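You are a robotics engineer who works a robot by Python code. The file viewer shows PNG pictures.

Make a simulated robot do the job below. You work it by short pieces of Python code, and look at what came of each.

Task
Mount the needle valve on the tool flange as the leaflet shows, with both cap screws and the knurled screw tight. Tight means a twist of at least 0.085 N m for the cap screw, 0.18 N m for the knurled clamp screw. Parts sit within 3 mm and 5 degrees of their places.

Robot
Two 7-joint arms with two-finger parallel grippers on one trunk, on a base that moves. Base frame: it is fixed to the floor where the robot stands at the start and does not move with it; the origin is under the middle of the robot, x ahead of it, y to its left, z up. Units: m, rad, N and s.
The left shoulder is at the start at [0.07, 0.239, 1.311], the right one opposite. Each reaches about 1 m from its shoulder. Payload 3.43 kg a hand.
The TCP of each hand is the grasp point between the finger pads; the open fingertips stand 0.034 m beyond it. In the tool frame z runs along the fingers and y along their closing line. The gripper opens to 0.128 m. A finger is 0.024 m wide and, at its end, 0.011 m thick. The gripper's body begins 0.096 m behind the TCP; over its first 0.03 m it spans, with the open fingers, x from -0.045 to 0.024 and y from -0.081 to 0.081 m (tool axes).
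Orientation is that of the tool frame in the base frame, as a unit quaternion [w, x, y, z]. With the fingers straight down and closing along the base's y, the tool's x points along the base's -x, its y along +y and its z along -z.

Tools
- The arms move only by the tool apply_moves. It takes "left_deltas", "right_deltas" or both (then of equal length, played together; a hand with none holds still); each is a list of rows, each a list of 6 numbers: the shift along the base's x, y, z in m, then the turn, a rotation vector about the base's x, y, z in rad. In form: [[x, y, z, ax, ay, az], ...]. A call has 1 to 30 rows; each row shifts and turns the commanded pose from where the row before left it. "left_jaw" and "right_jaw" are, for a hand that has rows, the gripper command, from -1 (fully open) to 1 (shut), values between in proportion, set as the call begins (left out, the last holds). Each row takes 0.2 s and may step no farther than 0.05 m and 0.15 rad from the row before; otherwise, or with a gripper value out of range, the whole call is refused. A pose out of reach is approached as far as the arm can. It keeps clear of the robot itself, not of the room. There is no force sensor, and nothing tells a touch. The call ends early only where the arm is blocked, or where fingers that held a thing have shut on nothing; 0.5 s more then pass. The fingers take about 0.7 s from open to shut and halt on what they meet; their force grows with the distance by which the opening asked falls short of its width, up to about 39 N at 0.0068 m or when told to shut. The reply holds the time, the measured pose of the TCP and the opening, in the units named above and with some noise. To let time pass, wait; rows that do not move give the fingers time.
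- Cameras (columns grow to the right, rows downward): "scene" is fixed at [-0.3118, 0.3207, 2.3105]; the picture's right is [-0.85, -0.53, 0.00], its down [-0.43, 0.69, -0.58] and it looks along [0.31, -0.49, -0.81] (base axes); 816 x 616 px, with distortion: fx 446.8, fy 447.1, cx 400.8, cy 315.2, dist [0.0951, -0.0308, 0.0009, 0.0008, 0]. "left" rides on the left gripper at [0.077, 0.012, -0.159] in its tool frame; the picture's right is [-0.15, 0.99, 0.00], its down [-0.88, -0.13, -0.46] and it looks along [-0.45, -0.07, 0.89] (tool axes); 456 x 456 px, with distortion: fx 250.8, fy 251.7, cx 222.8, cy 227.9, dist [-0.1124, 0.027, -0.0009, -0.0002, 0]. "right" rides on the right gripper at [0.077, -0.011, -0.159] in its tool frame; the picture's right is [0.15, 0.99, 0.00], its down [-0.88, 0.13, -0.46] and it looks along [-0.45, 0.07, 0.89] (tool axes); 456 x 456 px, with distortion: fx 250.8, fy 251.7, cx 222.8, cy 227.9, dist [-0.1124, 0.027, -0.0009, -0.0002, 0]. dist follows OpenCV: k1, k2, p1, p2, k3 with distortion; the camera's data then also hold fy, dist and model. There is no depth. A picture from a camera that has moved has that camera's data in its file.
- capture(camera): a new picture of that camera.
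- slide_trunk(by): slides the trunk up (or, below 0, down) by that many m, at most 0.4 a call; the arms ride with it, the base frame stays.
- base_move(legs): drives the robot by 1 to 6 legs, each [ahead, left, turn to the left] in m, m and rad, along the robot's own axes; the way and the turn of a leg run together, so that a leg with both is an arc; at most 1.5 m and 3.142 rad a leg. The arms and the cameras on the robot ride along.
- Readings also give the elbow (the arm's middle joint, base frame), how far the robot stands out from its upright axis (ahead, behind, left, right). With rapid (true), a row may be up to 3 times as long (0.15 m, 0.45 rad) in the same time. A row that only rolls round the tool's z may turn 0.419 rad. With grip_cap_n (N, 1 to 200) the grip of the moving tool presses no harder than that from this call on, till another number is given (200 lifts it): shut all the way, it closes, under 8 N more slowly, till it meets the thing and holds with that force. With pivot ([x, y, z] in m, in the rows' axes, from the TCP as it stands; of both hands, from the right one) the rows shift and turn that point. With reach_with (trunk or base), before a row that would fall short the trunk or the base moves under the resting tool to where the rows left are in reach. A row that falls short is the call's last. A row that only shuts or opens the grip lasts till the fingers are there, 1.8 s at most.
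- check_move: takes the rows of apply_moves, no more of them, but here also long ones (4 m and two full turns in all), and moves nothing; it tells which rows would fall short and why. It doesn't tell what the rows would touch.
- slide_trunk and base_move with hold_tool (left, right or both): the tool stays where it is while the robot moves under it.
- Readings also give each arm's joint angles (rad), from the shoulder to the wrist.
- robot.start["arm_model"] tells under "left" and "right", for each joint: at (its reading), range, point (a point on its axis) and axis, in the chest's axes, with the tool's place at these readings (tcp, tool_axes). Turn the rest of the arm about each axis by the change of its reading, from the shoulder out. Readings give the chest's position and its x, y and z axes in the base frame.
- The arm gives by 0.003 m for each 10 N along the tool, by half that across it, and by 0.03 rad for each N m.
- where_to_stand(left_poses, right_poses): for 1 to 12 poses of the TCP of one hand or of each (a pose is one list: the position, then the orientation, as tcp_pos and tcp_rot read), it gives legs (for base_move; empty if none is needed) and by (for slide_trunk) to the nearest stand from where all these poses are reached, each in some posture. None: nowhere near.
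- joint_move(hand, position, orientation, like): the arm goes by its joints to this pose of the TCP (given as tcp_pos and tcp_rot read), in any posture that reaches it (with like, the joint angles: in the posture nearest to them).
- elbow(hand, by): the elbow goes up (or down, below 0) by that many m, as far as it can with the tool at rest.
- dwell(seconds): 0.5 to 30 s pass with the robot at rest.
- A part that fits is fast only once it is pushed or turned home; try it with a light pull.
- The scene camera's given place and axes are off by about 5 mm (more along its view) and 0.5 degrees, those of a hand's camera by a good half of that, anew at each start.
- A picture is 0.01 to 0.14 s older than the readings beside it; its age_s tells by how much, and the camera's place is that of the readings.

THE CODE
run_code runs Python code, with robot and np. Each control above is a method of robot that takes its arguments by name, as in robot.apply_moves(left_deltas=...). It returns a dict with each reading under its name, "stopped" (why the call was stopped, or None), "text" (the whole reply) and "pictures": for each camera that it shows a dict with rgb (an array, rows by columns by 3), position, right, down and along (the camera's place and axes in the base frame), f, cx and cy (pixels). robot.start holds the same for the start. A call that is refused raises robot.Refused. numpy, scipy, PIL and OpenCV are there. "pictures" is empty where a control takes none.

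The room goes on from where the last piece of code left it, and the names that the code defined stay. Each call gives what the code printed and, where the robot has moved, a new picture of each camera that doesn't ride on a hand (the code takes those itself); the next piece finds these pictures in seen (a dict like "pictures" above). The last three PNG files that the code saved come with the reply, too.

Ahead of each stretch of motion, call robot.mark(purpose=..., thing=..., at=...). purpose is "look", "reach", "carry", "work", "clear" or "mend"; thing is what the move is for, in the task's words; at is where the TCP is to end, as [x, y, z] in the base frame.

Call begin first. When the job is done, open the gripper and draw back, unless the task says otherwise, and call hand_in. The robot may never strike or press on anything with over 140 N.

Request:
begin()

```text
The code runs in /workdir/runs/start0.
clock: 0.0
left_tcp_pos: [0.7537, 0.2395, 1.1301]
left_tcp_rot: [-0.001, -0.001, 1.0, 0.0]
left_gripper_width: 0.1279
left_joint angles: [1.578, 0.497, -1.405, 1.152, 1.504, -1.726, 0.651]
left_elbow: [0.4617, 0.4168, 1.3198]
right_tcp_pos: [0.5076, -0.1233, 1.1858]
right_tcp_rot: [0.0, 0.001, 1.0, 0.0]
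right_gripper_width: 0.1279
right_joint angles: [1.901, 0.595, -1.663, 2.046, -1.29, 1.531, -1.707]
right_elbow: [0.4251, -0.4523, 1.4283]
trunk travel left (down, up): [-0.791, 0.149]
robot x, y, heading: [-0.0018, -0.0011, 0.002]
stands out: [0.808, 0.299, 0.495, 0.522]
chest position: [0.0066, 0.0005, 1.3122]
chest axes: [[1.0, 0.0, -0.0048], [0.0, 1.0, -0.0001], [0.0048, 0.0001, 1.0]]
at 0 s; pictures: scene
```

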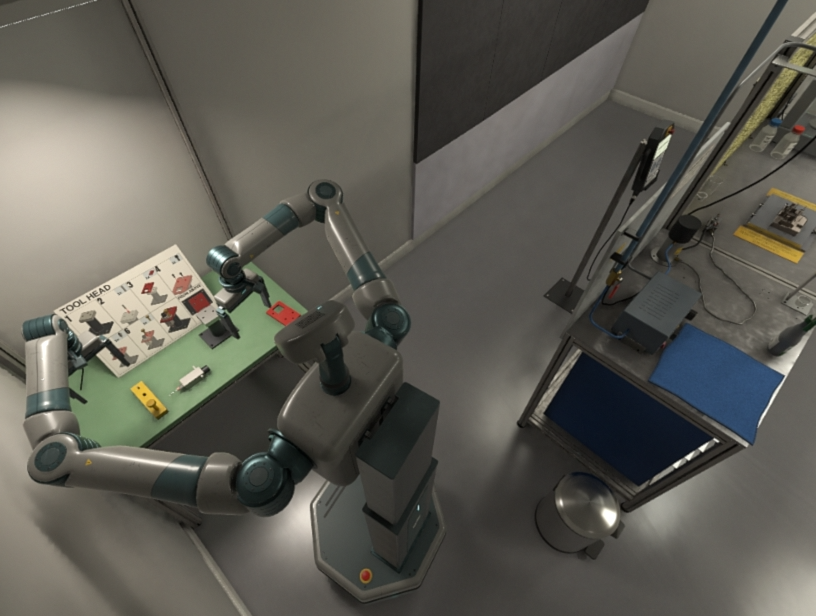

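```python
from PIL import Image
import cv2, json
print(robot.start.keys())
print(robot.start['text'])
print(robot.start['arm_model'])
P={}
for c in ['scene','left','right']:
    r=robot.capture(camera=c)
    P[c]=r['pictures'][c]
    print({k:v for k,v in P[c].items() if k!='rgb'})
Image.fromarray(P['scene']['rgb'][220:470,20:340]).resize((1280,1000),Image.LANCZOS).save('s.png')
Image.fromarray(P['left']['rgb']).resize((912,912),Image.LANCZOS).save('l.png')
Image.fromarray(P['right']['rgb']).resize((912,912),Image.LANCZOS).save('r.png')
```

```text
dict_keys(['stopped', 'text', 'clock', 'left_tcp_pos', 'left_tcp_rot', 'left_gripper_width', 'left_joint angles', 'left_elbow', 'right_tcp_pos', 'right_tcp_rot', 'right_gripper_width', 'right_joint angles', 'right_elbow', 'trunk travel left (down, up)', 'robot x, y, heading', 'stands out', 'chest position', 'chest axes', 'pictures', 'arm_model'])
clock: 0.0
left_tcp_pos: [0.7537, 0.2395, 1.1301]
left_tcp_rot: [-0.001, -0.001, 1.0, 0.0]
left_gripper_width: 0.1279
left_joint angles: [1.578, 0.497, -1.405, 1.152, 1.504, -1.726, 0.651]
left_elbow: [0.4617, 0.4168, 1.3198]
right_tcp_pos: [0.5076, -0.1233, 1.1858]
right_tcp_rot: [0.0, 0.001, 1.0, 0.0]
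right_gripper_width: 0.1279
right_joint angles: [1.901, 0.595, -1.663, 2.046, -1.29, 1.531, -1.707]
right_elbow: [0.4251, -0.4523, 1.4283]
trunk travel left (down, up): [-0.791, 0.149]
robot x, y, heading: [-0.0018, -0.0011, 0.002]
stands out: [0.808, 0.299, 0.495, 0.522]
chest position: [0.0066, 0.0005, 1.3122]
chest axes: [[1.0, 0.0, -0.0048], [0.0, 1.0, -0.0001], [0.0048, 0.0001, 1.0]]
{'left': {'at': [1.57813, 0.4969, -1.40447, 1.15122, 1.50465, -1.72543, 0.65066], 'range': [[-1.15192, 2.96706], [-0.40143, 2.56563], [-2.56563, 2.56563], [0.03491, 2.51327], [-2.86234, 2.86234], [-2.00713, 2.00713], [-3.00197, 3.00197]], 'point': [[0.0638, 0.1631, 0.0007], [0.0638, 0.2393, 0.0007], [0.1767, 0.3006, 0.0021], [0.4556, 0.4152, 0.0109], [0.5602, 0.3766, 0.0262], [0.74, 0.2398, 0.063], [0.7405, 0.2398, 0.008]], 'axis': [[0.0, -1.0, -0.0001], [-0.0121, -0.0001, 0.9999], [-0.879, -0.4767, -0.0107], [0.0908, -0.1455, -0.9852], [-0.7856, 0.5975, -0.1607], [-0.6047, -0.7964, -0.0053], [-0.0086, -0.0001, 1.0]], 'slides': [False, False, False, False, False, False, False], 'tcp': [0.742, 0.2398, -0.173], 'tool_axes': [[-1.0, -0.0012, -0.0086], [-0.0012, 1.0, 0.0001], [0.0086, 0.0001, -1.0]]}, 'right': {'at': [1.90084, 0.59481, -1.66365, 2.04605, -1.28962, 1.52996, -1.70763], 'range': [[-1.15192, 2.96706], [-0.40143, 2.56563], [-2.56563, 2.56563], [0.03491, 2.51327], [-2.86234, 2.86234], [-2.00713, 2.00713], [-3.00197, 3.00197]], 'point': [[0.0638, -0.1634, 0.0007], [0.0638, -0.2396, 0.0006], [0.1643, -0.3116, 0.0356], [0.4171, -0.4527, 0.1203], [0.463, -0.3501, 0.1254], [0.4945, -0.1235, 0.1164], [0.495, -0.1235, 0.0614]], 'axis': [[0.0, -1.0, -0.0001], [0.3285, 0.0001, -0.9445], [0.7823, -0.5603, 0.272], [-0.278, 0.0767, 0.9575], [0.1377, 0.9897, -0.0393], [-0.9905, 0.1375, -0.0088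], [0.0089, 0.0003, -1.0]], 'slides': [False, False, False, False, False, False, False], 'tcp': [0.4966, -0.1235, -0.1196], 'tool_axes': [[-1.0, 0.0011, -0.0089], [0.0011, 1.0, 0.0003], [0.0089, 0.0003, -1.0]]}}
{'position': array([-0.3118,  0.3207,  2.3105]), 'right': array([-0.8454, -0.5341,  0.    ]), 'down': array([-0.4338,  0.6867, -0.5833]), 'along': array([ 0.3116, -0.4932, -0.8122]), 'f': 446.8, 'cx': 400.8, 'cy': 315.2, 'fy': 447.1, 'dist': array([ 0.0951, -0.0308,  0.0009,  0.0008,  0.    ]), 'model': 'radial', 'age_s': 0.126}
{'position': array([0.6762, 0.251 , 1.2897]), 'right': array([ 1.478e-01,  9.890e-01, -9.000e-04]), 'down': array([ 0.8811, -0.1312,  0.4544]), 'along': array([ 0.4492, -0.068 , -0.8908]), 'f': 250.8, 'cx': 222.8, 'cy': 227.9, 'fy': 251.7, 'dist': array([-0.1124,  0.027 , -0.0009, -0.0002,  0.    ]), 'model': 'radial', 'age_s': 0.108}
{'position': array([ 0.4326, -0.1355,  1.3458]), 'right': array([-0.1442,  0.9896,  0.0014]), 'down': array([0.8804, 0.1277, 0.4567]), 'along': array([ 0.4518,  0.0671, -0.8896]), 'f': 250.8, 'cx': 222.8, 'cy': 227.9, 'fy': 251.7, 'dist': array([-0.1124,  0.027 , -0.0009, -0.0002,  0.    ]), 'model': 'radial', 'age_s': 0.105}
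at 0 s; pictures: s.png, l.png, r.png
```

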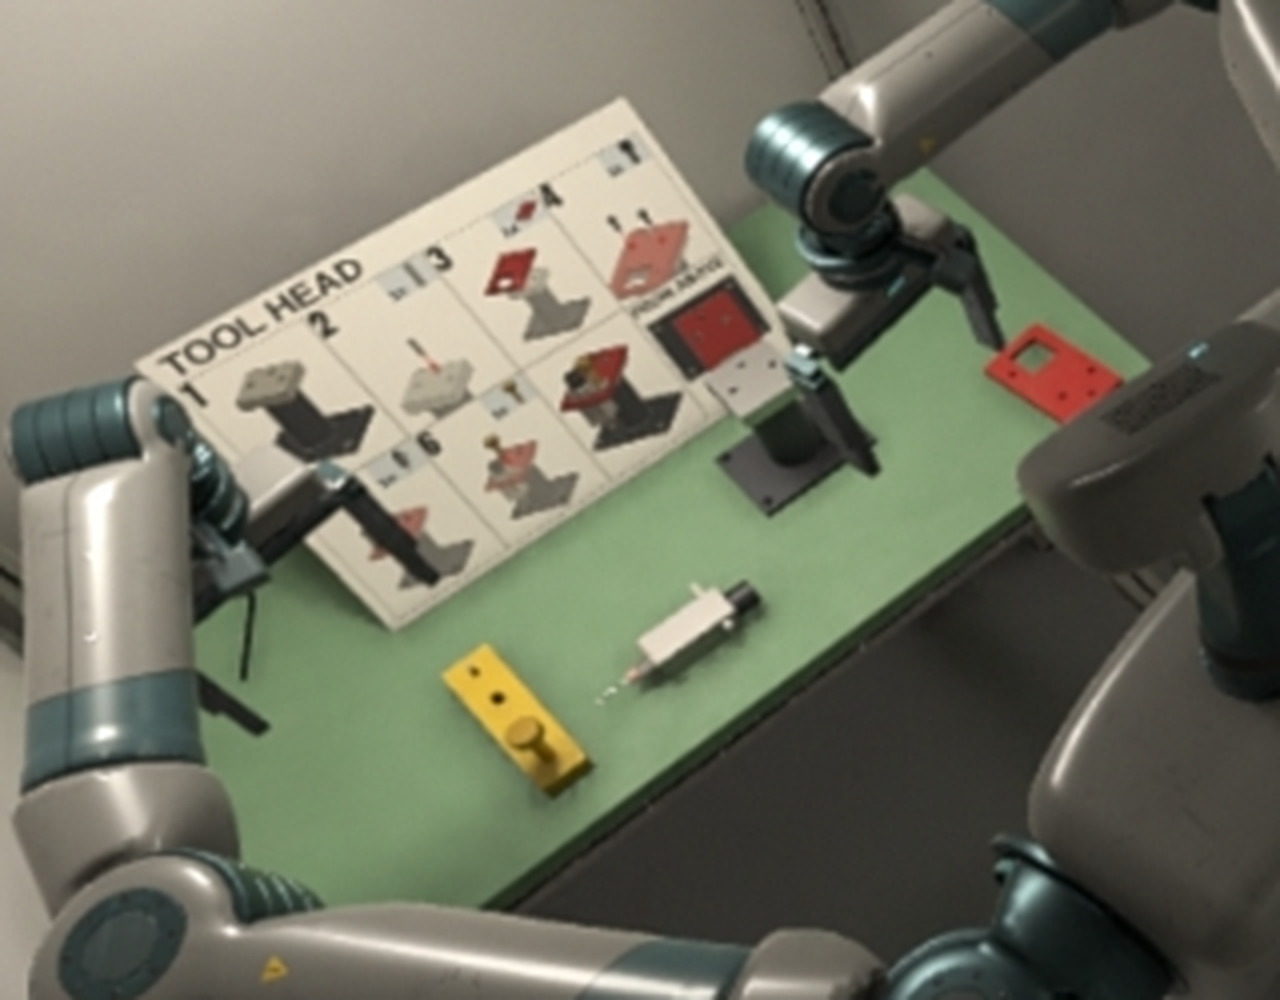

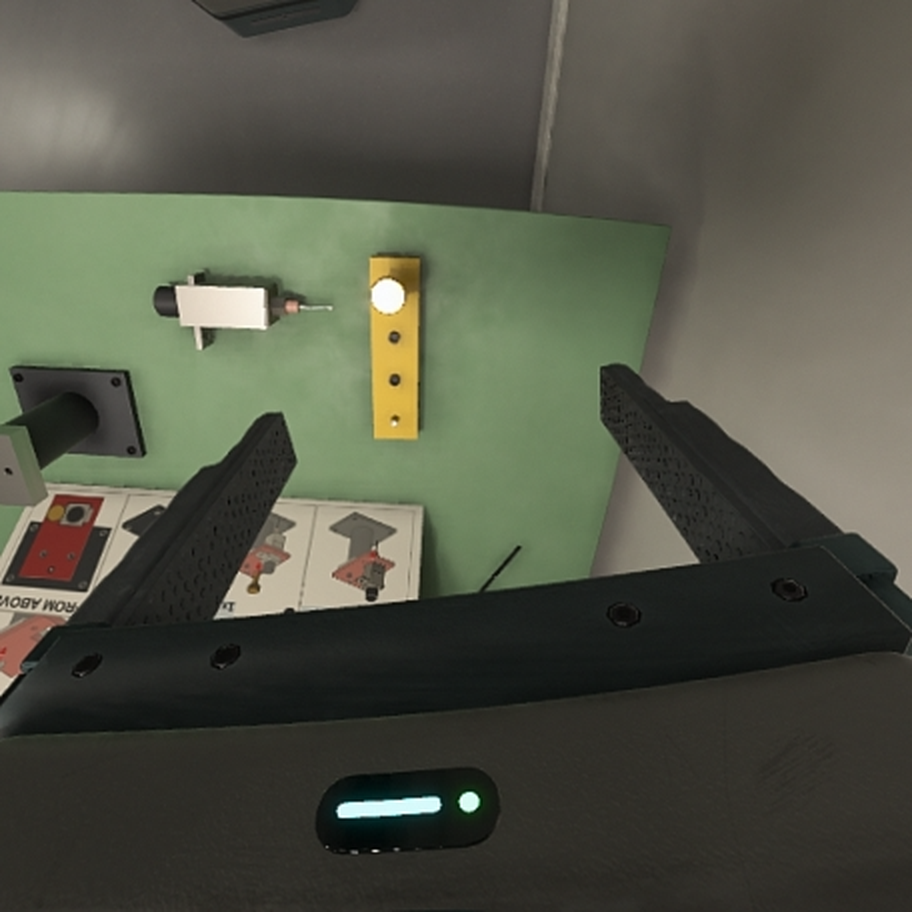

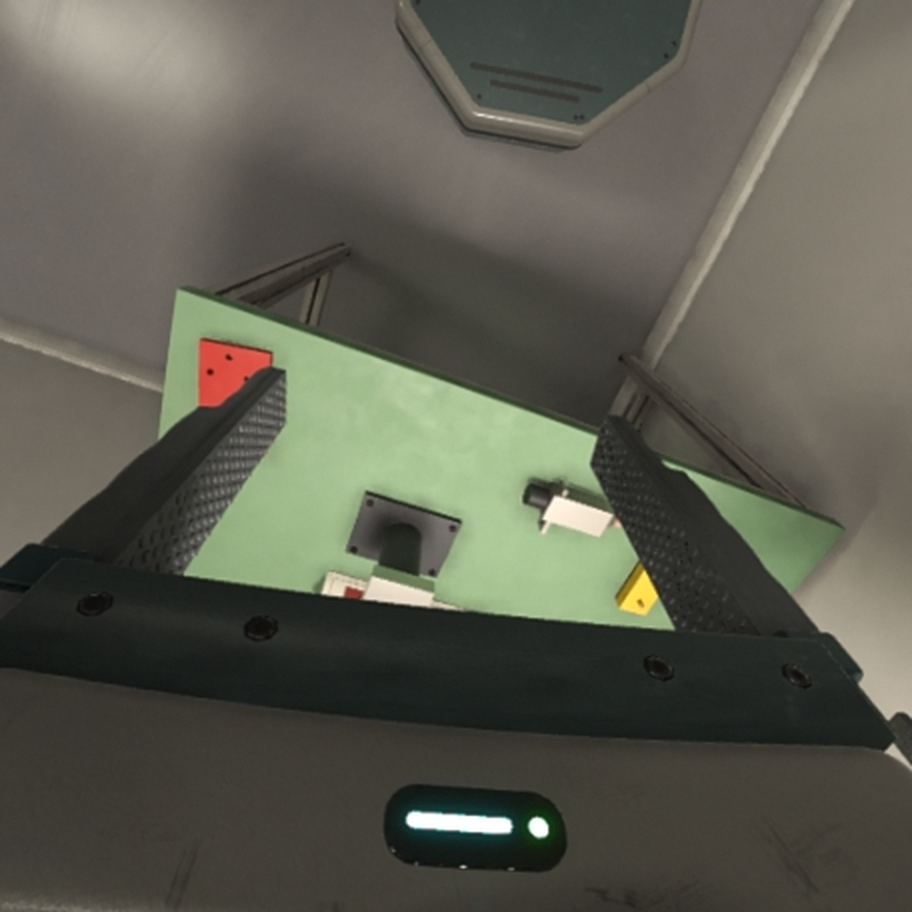

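```python
from scipy.spatial.transform import Rotation as Rot
from PIL import ImageDraw
def Kd(p):
    return np.array([[p['f'],0,p['cx']],[0,p['fy'],p['cy']],[0,0,1.]]), np.array(p['dist'],float)
def Rcam(p):
    R=np.stack([p['right'],p['down'],p['along']],1)
    u,s,vt=np.linalg.svd(R); return u@vt
def ray(p,uv):
    K,d=Kd(p)
    n=cv2.undistortPointsIter(np.array([[uv]],float),K,d,None,None,(3,100,1e-10))[0,0]
    v=Rcam(p)@np.array([n[0],n[1],1.]); return np.array(p['position'],float),v/np.linalg.norm(v)
def proj(p,X):
    K,d=Kd(p); X=np.atleast_2d(np.array(X,float))
    Xc=(X-p['position'])@Rcam(p)
    return cv2.projectPoints(Xc,np.zeros(3),np.zeros(3),K,d)[0][:,0]
def onz(p,uv,z):
    o,v=ray(p,uv); return o+v*(z-o[2])/v[2]
def tri(obs):
    A=np.zeros((3,3));b=np.zeros(3);rs=[]
    for p,uv in obs:
        o,v=ray(p,uv);M=np.eye(3)-np.outer(v,v);A+=M;b+=M@o;rs.append((o,M))
    X=np.linalg.solve(A,b)
    return X,[round(float(np.linalg.norm(M@(X-o))),4) for o,M in rs]
def cap(c,n=6):
    ps=[robot.capture(camera=c)['pictures'][c] for i in range(n)]
    p=dict(ps[-1])
    p['rgb']=np.mean([q['rgb'].astype(np.float32) for q in ps],0)
    for k in ['position','right','down','along']:
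        p[k]=np.mean([q[k] for q in ps],0)
    return p
def show(p,name,box=None,s=None,grid=True,gamma=1.0,marks=None):
    im=p['rgb'] if isinstance(p,dict) else p
    if box is None: box=(0,0,im.shape[1],im.shape[0])
    x0,y0,x1,y1=[int(b) for b in box]
    x0=max(x0,0);y0=max(y0,0);x1=min(x1,im.shape[1]);y1=min(y1,im.shape[0])
    if s is None: s=max(1,int(1000/max(x1-x0,y1-y0)))
    c=255*(np.clip(im[y0:y1,x0:x1].astype(np.float32),0,255)/255)**gamma
    c=cv2.resize(c,None,fx=s,fy=s,interpolation=cv2.INTER_CUBIC)
    I=Image.fromarray(np.clip(c,0,255).astype(np.uint8));D=ImageDraw.Draw(I)
    if grid:
        st=50 if s<=2 else 20 if s<=6 else 10 if s<=14 else 5
        for x in range((x0//st+1)*st,x1,st):
            X=(x-x0+.5)*s;D.line([(X,0),(X,10)],fill=(0,255,255));D.text((X+2,10),str(x),fill=(0,255,255))
            for y in range((y0//st+1)*st,y1,st):
                Y=(y-y0+.5)*s;D.line([(X-1,Y),(X+1,Y)],fill=(0,255,255));D.line([(X,Y-1),(X,Y+1)],fill=(0,255,255))
        for y in range((y0//st+1)*st,y1,st):
            Y=(y-y0+.5)*s;D.line([(0,Y),(10,Y)],fill=(0,255,255));D.text((12,Y-5),str(y),fill=(0,255,255))
    if marks is not None:
        for u,v in marks:
            X=(u-x0+.5)*s;Y=(v-y0+.5)*s
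            D.ellipse([X-1.5,Y-1.5,X+1.5,Y+1.5],fill=(255,0,255))
    I.save(name)
def rect(p,name,O,ex,ey,w,h,res=0.0005,gamma=1.0,grid=None):
    # picture of plane O+a*ex+b*ey
    a,b=np.meshgrid(np.arange(0,w,res),np.arange(0,h,res))
    X=np.array(O)+a[...,None]*np.array(ex)+b[...,None]*np.array(ey)
    uv=proj(p,X.reshape(-1,3)).reshape(a.shape+(2,)).astype(np.float32)
    c=cv2.remap(p['rgb'].astype(np.float32),uv[...,0],uv[...,1],cv2.INTER_CUBIC)
    c=255*(np.clip(c,0,255)/255)**gamma
    if name: Image.fromarray(c.astype(np.uint8)).save(name)
    return c
np.set_printoptions(precision=4,suppress=True,linewidth=150)
S0=cap('scene',12);L0=cap('left',12);R0=cap('right',12)
show(S0,'s.png',(40,235,230,435),5)
show(L0,'l.png',(0,110,280,350),4)
show(R0,'r.png',(80,130,350,320),4)
print(robot.capture(camera='left')['clock'])
```

```text
Traceback (most recent call last):
  File "code2", line 68, in <module>
    print(robot.capture(camera='left')['clock'])
          ~~~~~~~~~~~~~~~~~~~~~~~~~~~~^^^^^^^^^
KeyError: 'clock'
at 0 s; pictures: s.png, l.png, r.png
```

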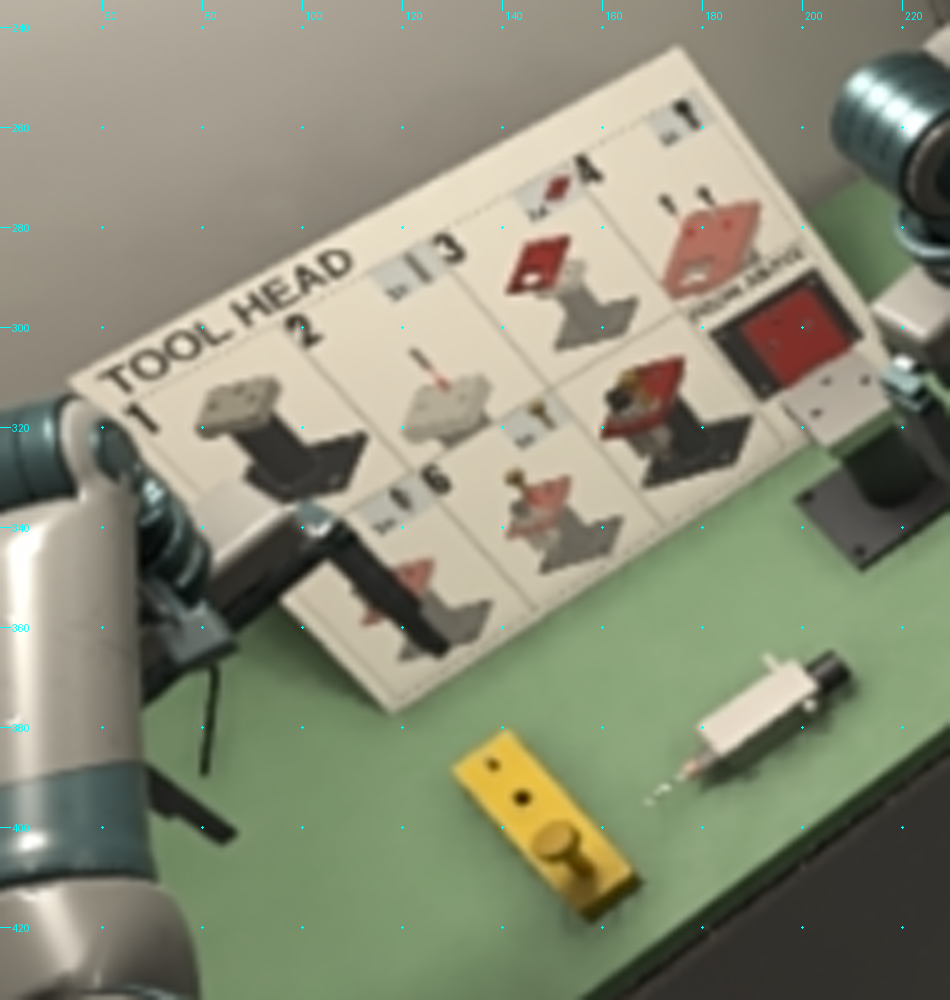

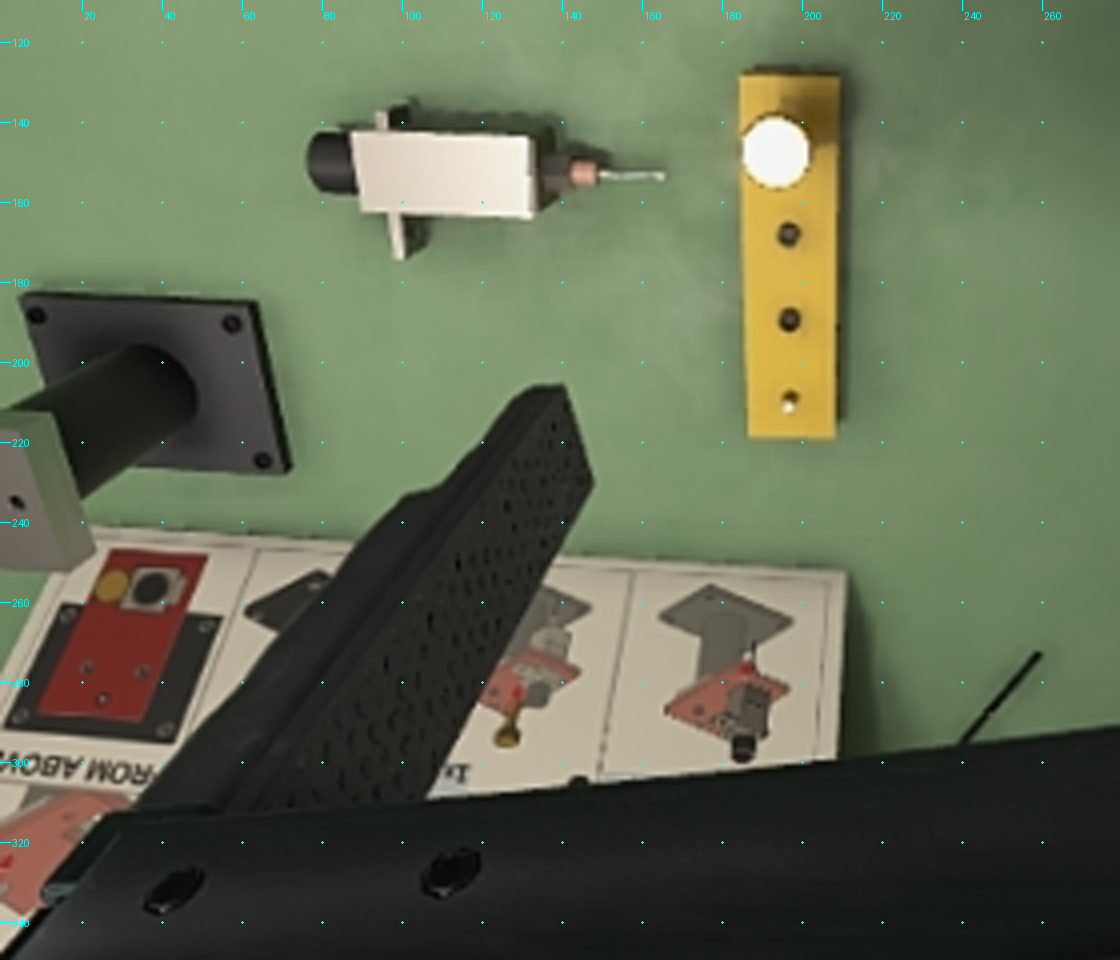

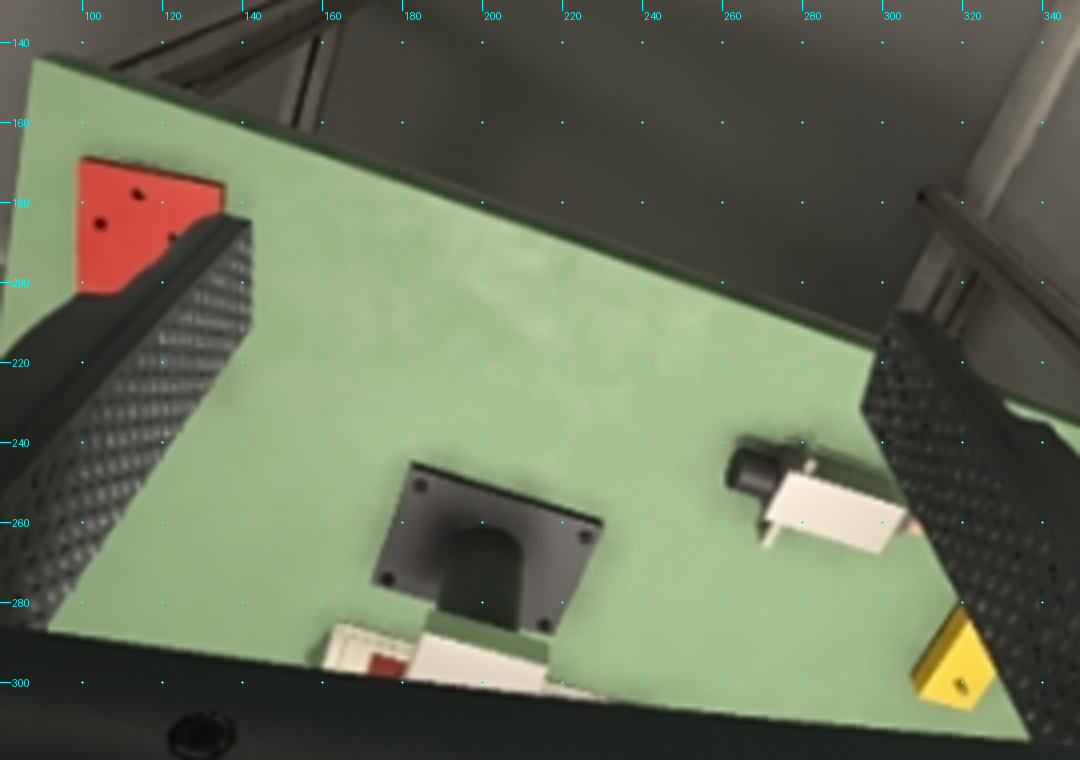

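```python
print('base near+y',tri([(L0,(61.5,185.5)),(R0,(230,261)),(S0,(212,348.5))]))
print('base far+y',tri([(L0,(71,227.5)),(R0,(217.5,287.5)),(S0,(198,334.5))]))
print('base near-y',tri([(L0,(4.5,183.5)),(R0,(182.5,246))]))
print('bolt near+y',tri([(L0,(57.3,190.3)),(R0,(225.8,263.6))]))
print('bolt far+y',tri([(L0,(65,224.5)),(R0,(215.6,285.7))]))
print('bolt near-y',tri([(L0,(8.7,188.3)),(R0,(184.4,250.8))]))
print('rack far -y',tri([(L0,(186.5,218.7)),(R0,(308.5,302.8)),(S0,(141,380.5))]))
print('rack far +y',tri([(L0,(208.5,218.7)),(R0,(322,307)),(S0,(130,388))]))
print('leaf bl',tri([(L0,(211,252.5)),(S0,(118,377))]))
print('key end',tri([(L0,(259.5,272.7)),(S0,(80.5,389.5))]))
print('flange hole+y',tri([(L0,(3.5,235)),(S0,(202.8,317))]))
print('valve corner',tri([(L0,(132.5,164)),(R0,(299.3,267.7)),(S0,(179,380))]))
print('knurl',tri([(L0,(193.3,147.3)),(S0,(150.8,402.5))]))
show(S0,'s.png',(180,260,330,370),7)
show(L0,'l.png',(0,235,110,340),9)
```

```text
base near+y (array([ 0.7643, -0.0636,  0.8558]), [0.0038, 0.0057, 0.0086])
base far+y (array([ 0.8504, -0.081 ,  0.8568]), [0.004, 0.0066, 0.0099])
base near-y (array([ 0.739 , -0.1827,  0.8574]), [0.0005, 0.0005])
bolt near+y (array([ 0.7704, -0.0779,  0.8599]), [0.001, 0.001])
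bolt far+y (array([ 0.84  , -0.0931,  0.8602]), [0.0009, 0.0009])
bolt near-y (array([ 0.7494, -0.1771,  0.8596]), [0.0009, 0.0009])
rack far -y (array([0.8655, 0.16  , 0.8613]), [0.007, 0.0029, 0.0094])
rack far +y (array([0.8722, 0.2001, 0.8628]), [0.0065, 0.0031, 0.0079])
leaf bl (array([0.9205, 0.1975, 0.8941]), [0.0063, 0.0063])
key end (array([1.0723, 0.2902, 0.787 ]), [0.0069, 0.0069])
flange hole+y (array([ 0.7922, -0.0984,  0.9865]), [0.0006, 0.0006])
valve corner (array([0.7461, 0.094 , 0.8782]), [0.0054, 0.0039, 0.0084])
knurl (array([0.7272, 0.2064, 0.9221]), [0.0061, 0.0061])
at 0 s; pictures: s.png, l.png
```

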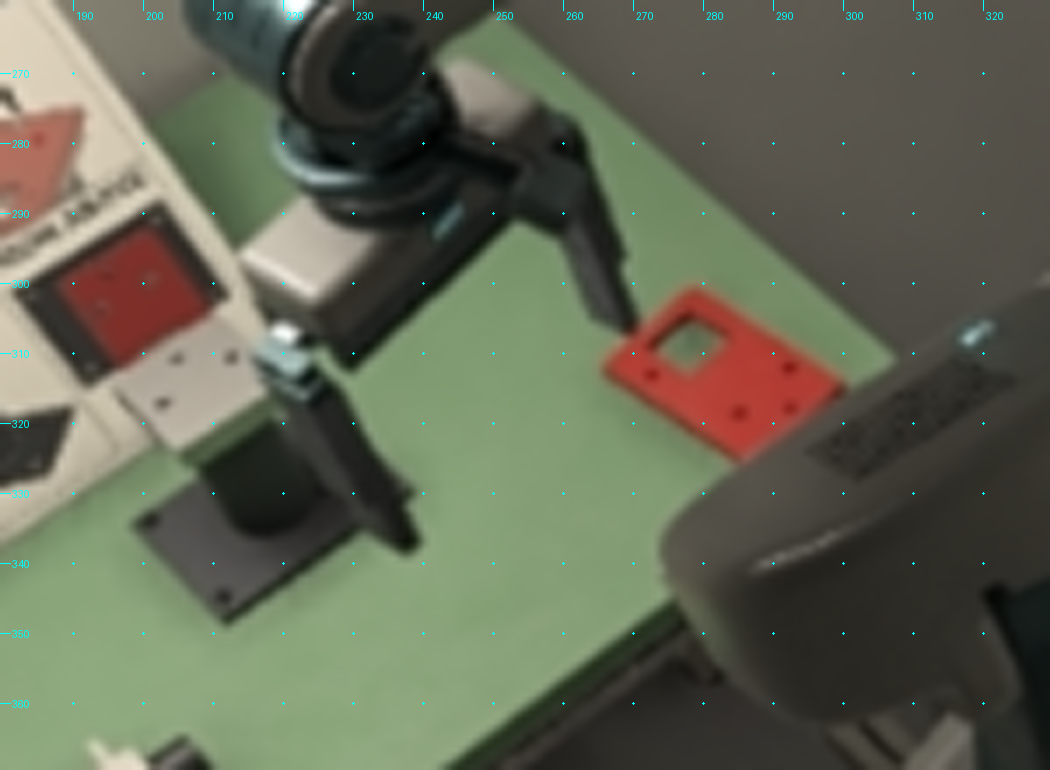

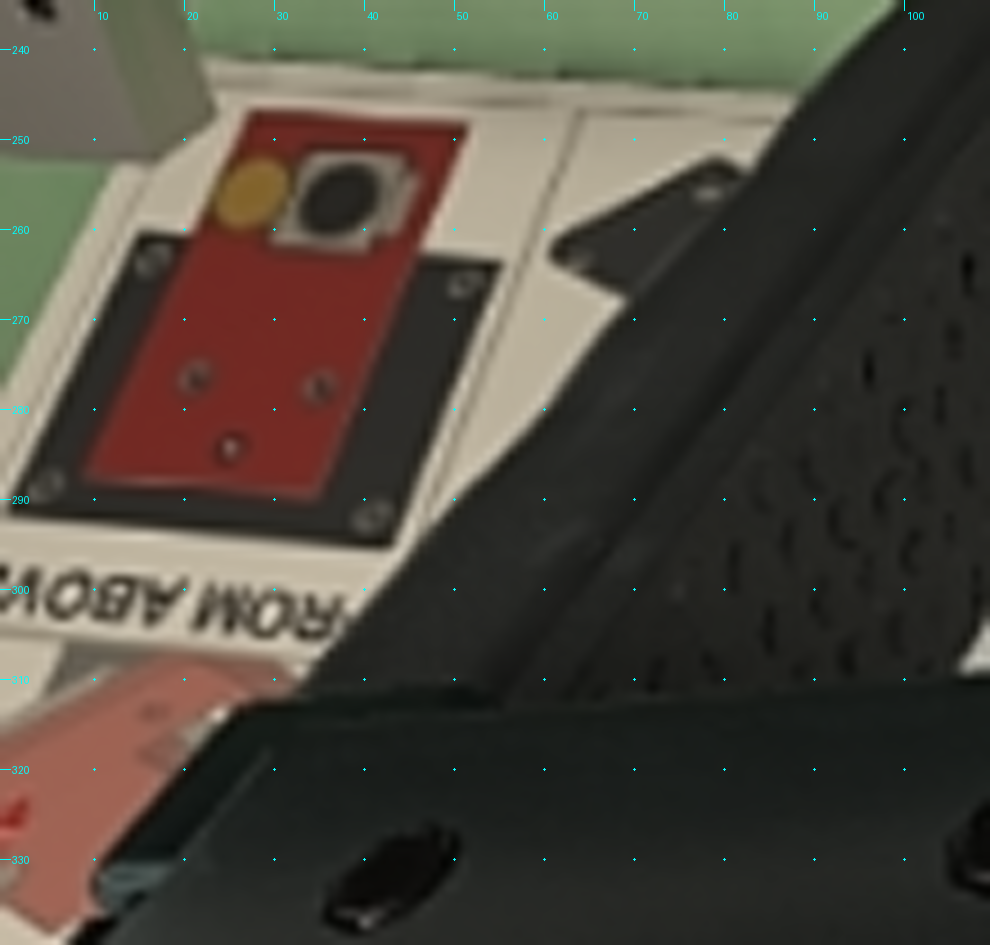

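```python
from scipy.optimize import least_squares
pts=[([(L0,(61.5,185.5)),(R0,(230,261))],(212,348)),
([(L0,(71,227.5)),(R0,(217.5,287.5))],(198.3,334.3)),
([(L0,(57.3,190.3)),(R0,(225.8,263.6))],(211.4,344.7)),
([(L0,(65,224.5)),(R0,(215.6,285.7))],(201.2,333.9)),
([(L0,(186.5,218.7)),(R0,(308.5,302.8))],(141,380.5)),
([(L0,(208.5,218.7)),(R0,(322,307))],(130,388)),
([(L0,(132.5,164)),(R0,(299.3,267.7))],(179,380))]
X=np.array([tri(o)[0] for o,_ in pts]);U=np.array([u for _,u in pts]);print(X)
def adj(p,x):
    q=dict(p);R=Rot.from_rotvec(x[3:]).as_matrix()@Rcam(p)
    q['position']=p['position']+x[:3];q['right'],q['down'],q['along']=R.T;return q
f=lambda x:np.r_[(proj(adj(S0,x),X)-U).ravel()/0.5,x[:3]/0.006,x[3:]/0.009]
s=least_squares(f,np.zeros(6));print(s.x,s.fun);SX=s.x
S0c=adj(S0,SX)
for n,uv in dict(tablecorner=(307.5,310.5),tablefar=(250,261.5),key=(80.5,389.5),key2=(82.5,368),p1=(265.3,312),p2=(278.7,300.3),p3=(300.5,314.7),leafbl=(118,377)).items(): print(n,onz(S0c,uv,0.853))
print(onz(L0,(334,113),0.85),onz(L0,(0,96),0.85),onz(R0,(88,144),0.85),onz(L0,(259.5,272.7),0.852))
print('flange hole+y',tri([(L0,(3.5,235)),(S0c,(202.8,317))]))
print('knurl',tri([(L0,(193.3,147.3)),(S0c,(150.8,402.5))]))
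print('leaf bl',tri([(L0,(211,252.5)),(S0c,(118,377))]))
print('key end',tri([(L0,(259.5,272.7)),(S0c,(80.5,389.5))]))
print('screw',tri([(L0,(196.8,189.3)),(S0c,(144,394))]))
print('plate hole',tri([(R0,(113.8,178)),(S0c,(292.3,317.7))]),tri([(R0,(104.5,185.3)),(S0c,(292.2,312))]))
rect(S0c,'s.png',[1.25,0.55,0.853],[0,-1,0],[-1,0,0],1.2,0.8,0.001)
rect(L0,'l.png',[1.25,0.55,0.853],[0,-1,0],[-1,0,0],1.2,0.8,0.001);
```

```text
[[ 0.7641 -0.0686  0.8559]
 [ 0.8501 -0.0872  0.8546]
 [ 0.7704 -0.0779  0.8599]
 [ 0.84   -0.0931  0.8602]
 [ 0.8613  0.1543  0.8656]
 [ 0.8677  0.1946  0.8682]
 [ 0.7445  0.0892  0.8806]]
[ 0.0017 -0.0017 -0.001  -0.0036  0.001  -0.0063] [-1.2193 -0.0512  0.5812  0.4598  0.5366  0.328   0.0041 -0.1948  0.9664 -0.211  -0.2565  0.3198 -0.6404 -0.6753  0.2897 -0.277  -0.1661 -0.4053
  0.1096 -0.6981]
tablecorner [ 0.5742 -0.396   0.853 ]
tablefar [ 0.9508 -0.4724  0.853 ]
key [1.0161 0.2813 0.853 ]
key2 [1.0848 0.2245 0.853 ]
p1 [ 0.7114 -0.3013  0.853 ]
p2 [ 0.7058 -0.3747  0.853 ]
p3 [ 0.5845 -0.3649  0.853 ]
leafbl [0.9509 0.1853 0.853 ]
[0.7149 0.4309 0.85  ] [ 0.5969 -0.1176  0.85  ] [ 0.5396 -0.3874  0.85  ] [1.0162 0.2803 0.852 ]
flange hole+y (array([ 0.7986, -0.115 ,  0.9736]), [0.0009, 0.0009])
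knurl (array([0.7288, 0.1991, 0.9161]), [0.0003, 0.0003])
leaf bl (array([0.9445, 0.1862, 0.8603]), [0.0002, 0.0002])
key end (array([1.0179, 0.2808, 0.8505]), [0.0006, 0.0006])
screw (array([0.8056, 0.1856, 0.8731]), [0.0001, 0.0001])
plate hole (array([ 0.6007, -0.3348,  0.856 ]), [0.0001, 0.0001]) (array([ 0.6186, -0.3555,  0.8567]), [0.0005, 0.0005])
at 0 s; pictures: s.png, l.png
```

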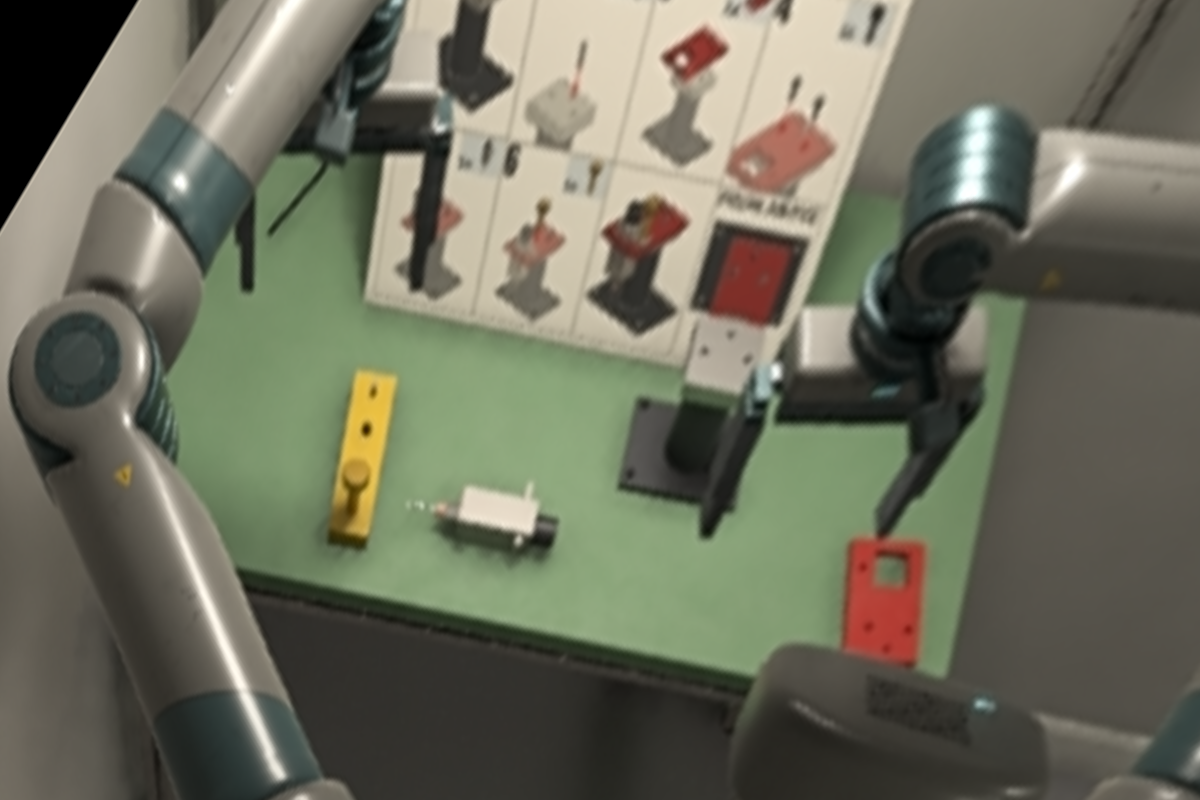

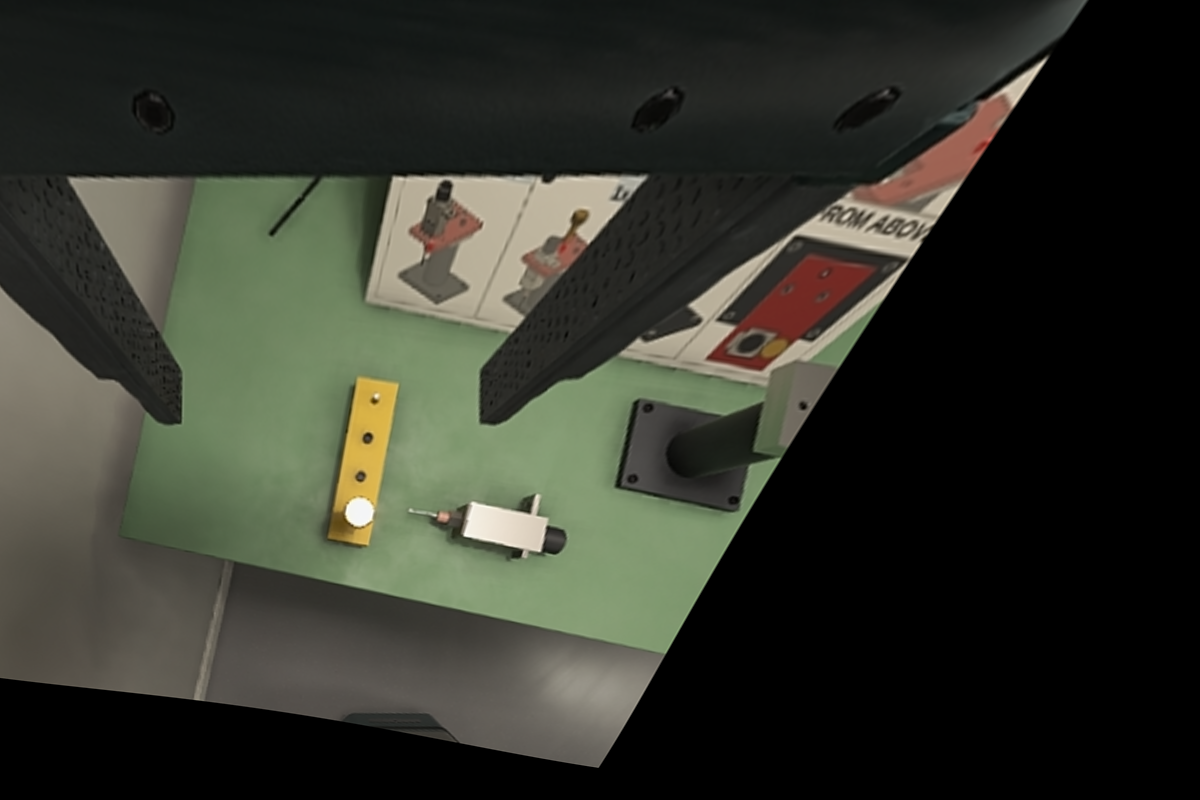

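```python
print('left wall',onz(L0,(272,100),0.05),onz(L0,(283,5),0.05),onz(R0,(330,170),0.05),onz(R0,(425,5),0.05),onz(S0c,(185,530),0.05),onz(S0c,(243,610),0.05))
print('back wall',onz(R0,(5,163),0.05),onz(R0,(78,190),0.05),onz(S0c,(410,243),0.05),onz(S0c,(612,92),0.05))
th=np.radians(-12.1);EF=np.array([np.cos(th),np.sin(th),0]);EL=np.array([-np.sin(th),np.cos(th),0]);EZ=np.array([0,0,1.])
BL=np.array([0.9445,0.1862,0.8603])
def f(x):
    up=np.cos(x[0])*EF+np.sin(x[0])*EZ
    return np.r_[proj(S0c,BL+x[1]*up)[0]-(53,310.5),proj(S0c,BL+x[1]*up-x[2]*EL)[0]-(175,243.7)]
s=least_squares(f,[1,0.3,0.4]);print(s.x,np.degrees(s.x[0]),s.fun)
up=np.cos(s.x[0])*EF+np.sin(s.x[0])*EZ;TL=BL+s.x[1]*up;print(TL,TL-s.x[2]*EL)
LW,LH=s.x[2],s.x[1];LUP=up
rect(S0c,'s.png',TL,-EL,-up,LW,LH,0.0003)
rect(L0,'l.png',TL,-EL,-up,LW,LH,0.0003);
```

```text
left wall [0.6948 0.472  0.05  ] [0.338  0.5475 0.05  ] [0.6676 0.4772 0.05  ] [-0.105   0.6748  0.05  ] [0.742  0.4595 0.05  ] [0.3088 0.5413 0.05  ]
back wall [ 0.867  -1.2872  0.05  ] [ 0.9726 -0.8726  0.05  ] [ 0.824  -1.6356  0.05  ] [ 0.2389 -4.2709  0.05  ]
[1.0781 0.299  0.4124] 61.768413089436315 [-0.1652 -0.3072  0.1896  0.3471]
[1.0828 0.1566 1.1237] [ 0.9963 -0.2467  1.1237]
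at 0 s; pictures: s.png, l.png
```

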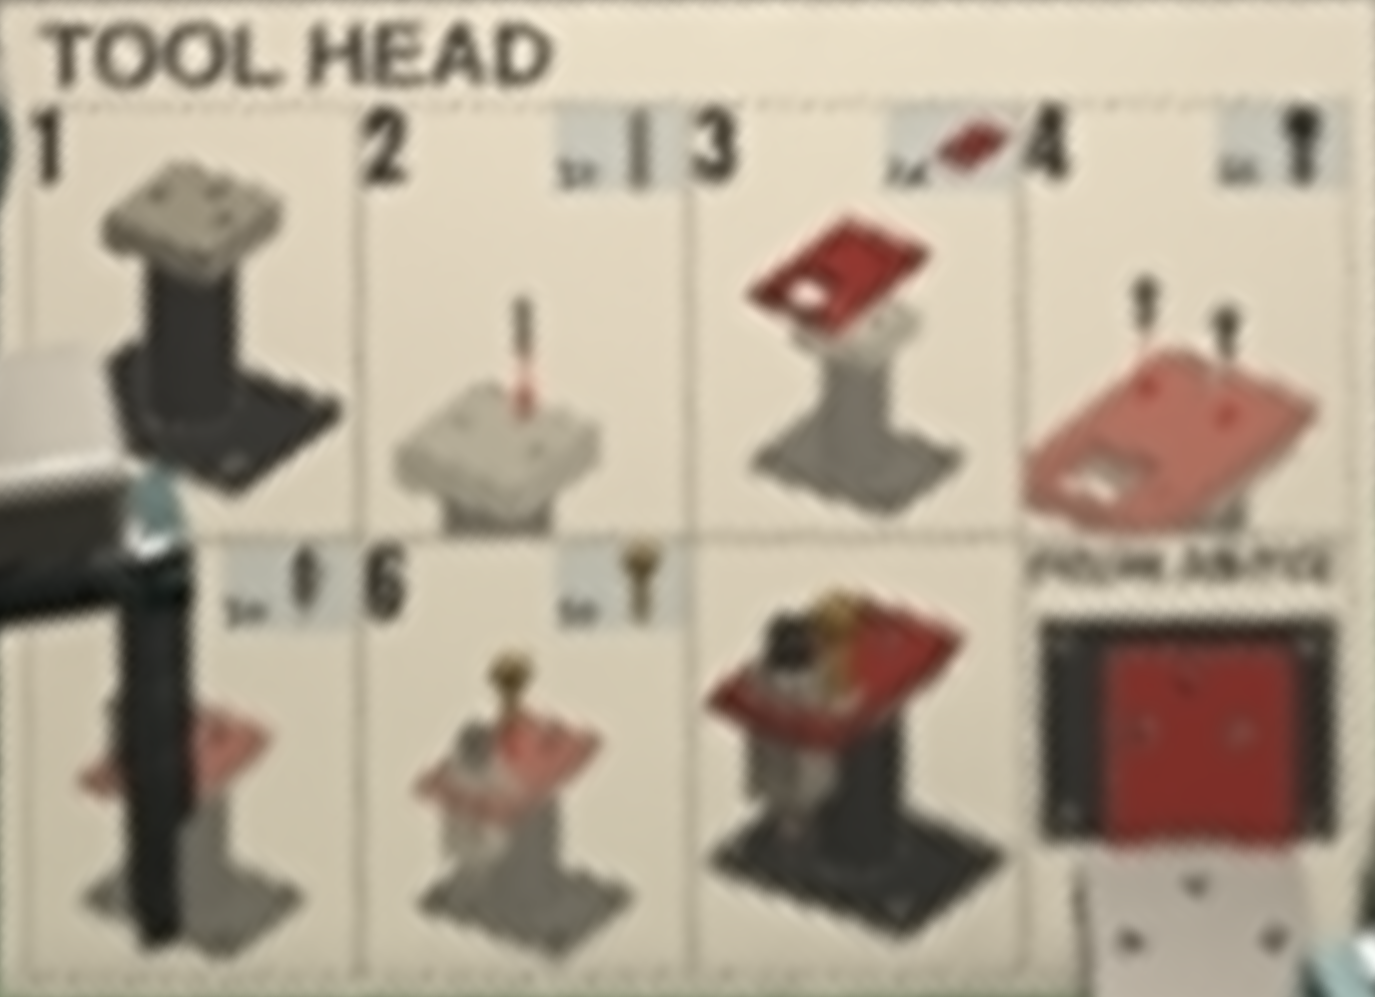

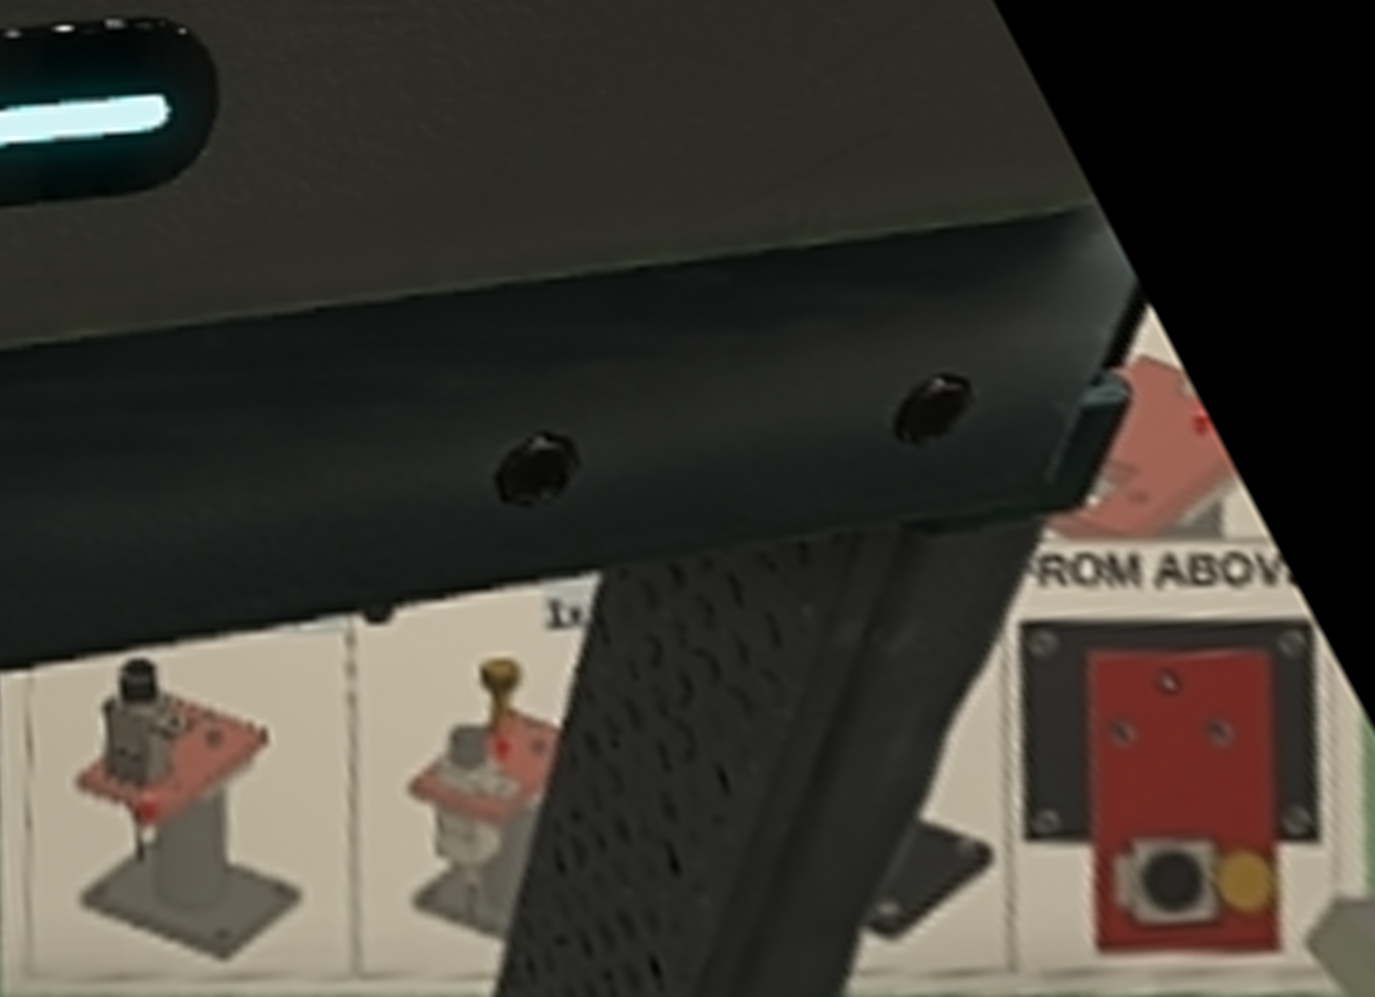

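```python
def q2R(q): return Rot.from_quat([q[1],q[2],q[3],q[0]]).as_matrix()
def R2q(R): q=Rot.from_matrix(R).as_quat(); return [q[3],q[0],q[1],q[2]]
st=robot.start
r=robot.capture(camera='left');print(r.keys(),r['text'])
ps=[robot.capture(camera='left')['pictures']['left'] for i in range(5)]
for p in ps: print(p['position'],p['right'],p['along'])
for h,p in (('left',L0),('right',R0)):
    R=q2R(st[h+'_tcp_rot']);t=np.array(st[h+'_tcp_pos'])
    print(h,st[h+'_tcp_pos'],st[h+'_tcp_rot'],R.T@(p['position']-t));print((R.T@Rcam(p)).T)
    pts=[t+R@np.array([sx*0.012,sy*0.064,z]) for sx in(-1,1) for sy in (-1,1) for z in (0.034,0.02,0,-0.02,-0.04)]
    show(p,h+'.png',(60,160,400,330),4,gamma=0.6,marks=proj(p,pts))
print(robot.check_move(left_deltas=[[0.0,-0.05,-0.1,0,0,0]]))
```

```text
dict_keys(['stopped', 'text', 'taken', 'pictures']) taken
[0.6762 0.251  1.2897] [ 0.1478  0.989  -0.0009] [ 0.4492 -0.068  -0.8908]
[0.6762 0.251  1.2897] [ 0.1478  0.989  -0.0009] [ 0.4492 -0.068  -0.8908]
[0.6762 0.251  1.2897] [ 0.1478  0.989  -0.0009] [ 0.4492 -0.068  -0.8908]
[0.6762 0.251  1.2897] [ 0.1478  0.989  -0.0009] [ 0.4492 -0.068  -0.8908]
[0.6762 0.251  1.2897] [ 0.1478  0.989  -0.0009] [ 0.4492 -0.068  -0.8908]
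left [0.7537, 0.2395, 1.1301] [-0.001, -0.001, 1.0, 0.0] [ 0.0778  0.0117 -0.1594]
[[-0.1498  0.9887  0.0006]
 [-0.8799 -0.133  -0.4561]
 [-0.4509 -0.0689  0.8899]]
right [0.5076, -0.1233, 1.1858] [0.0, 0.001, 1.0, 0.0] [ 0.075  -0.0123 -0.16  ]
[[ 0.1462  0.9893 -0.0014]
 [-0.8801  0.1294 -0.4567]
 [-0.4516  0.068   0.8896]]
{'stopped': None, 'text': 'every row is in reach', 'every row is in reach': '', 'pictures': {}}
at 0 s; pictures: scene, left.png, right.png
```

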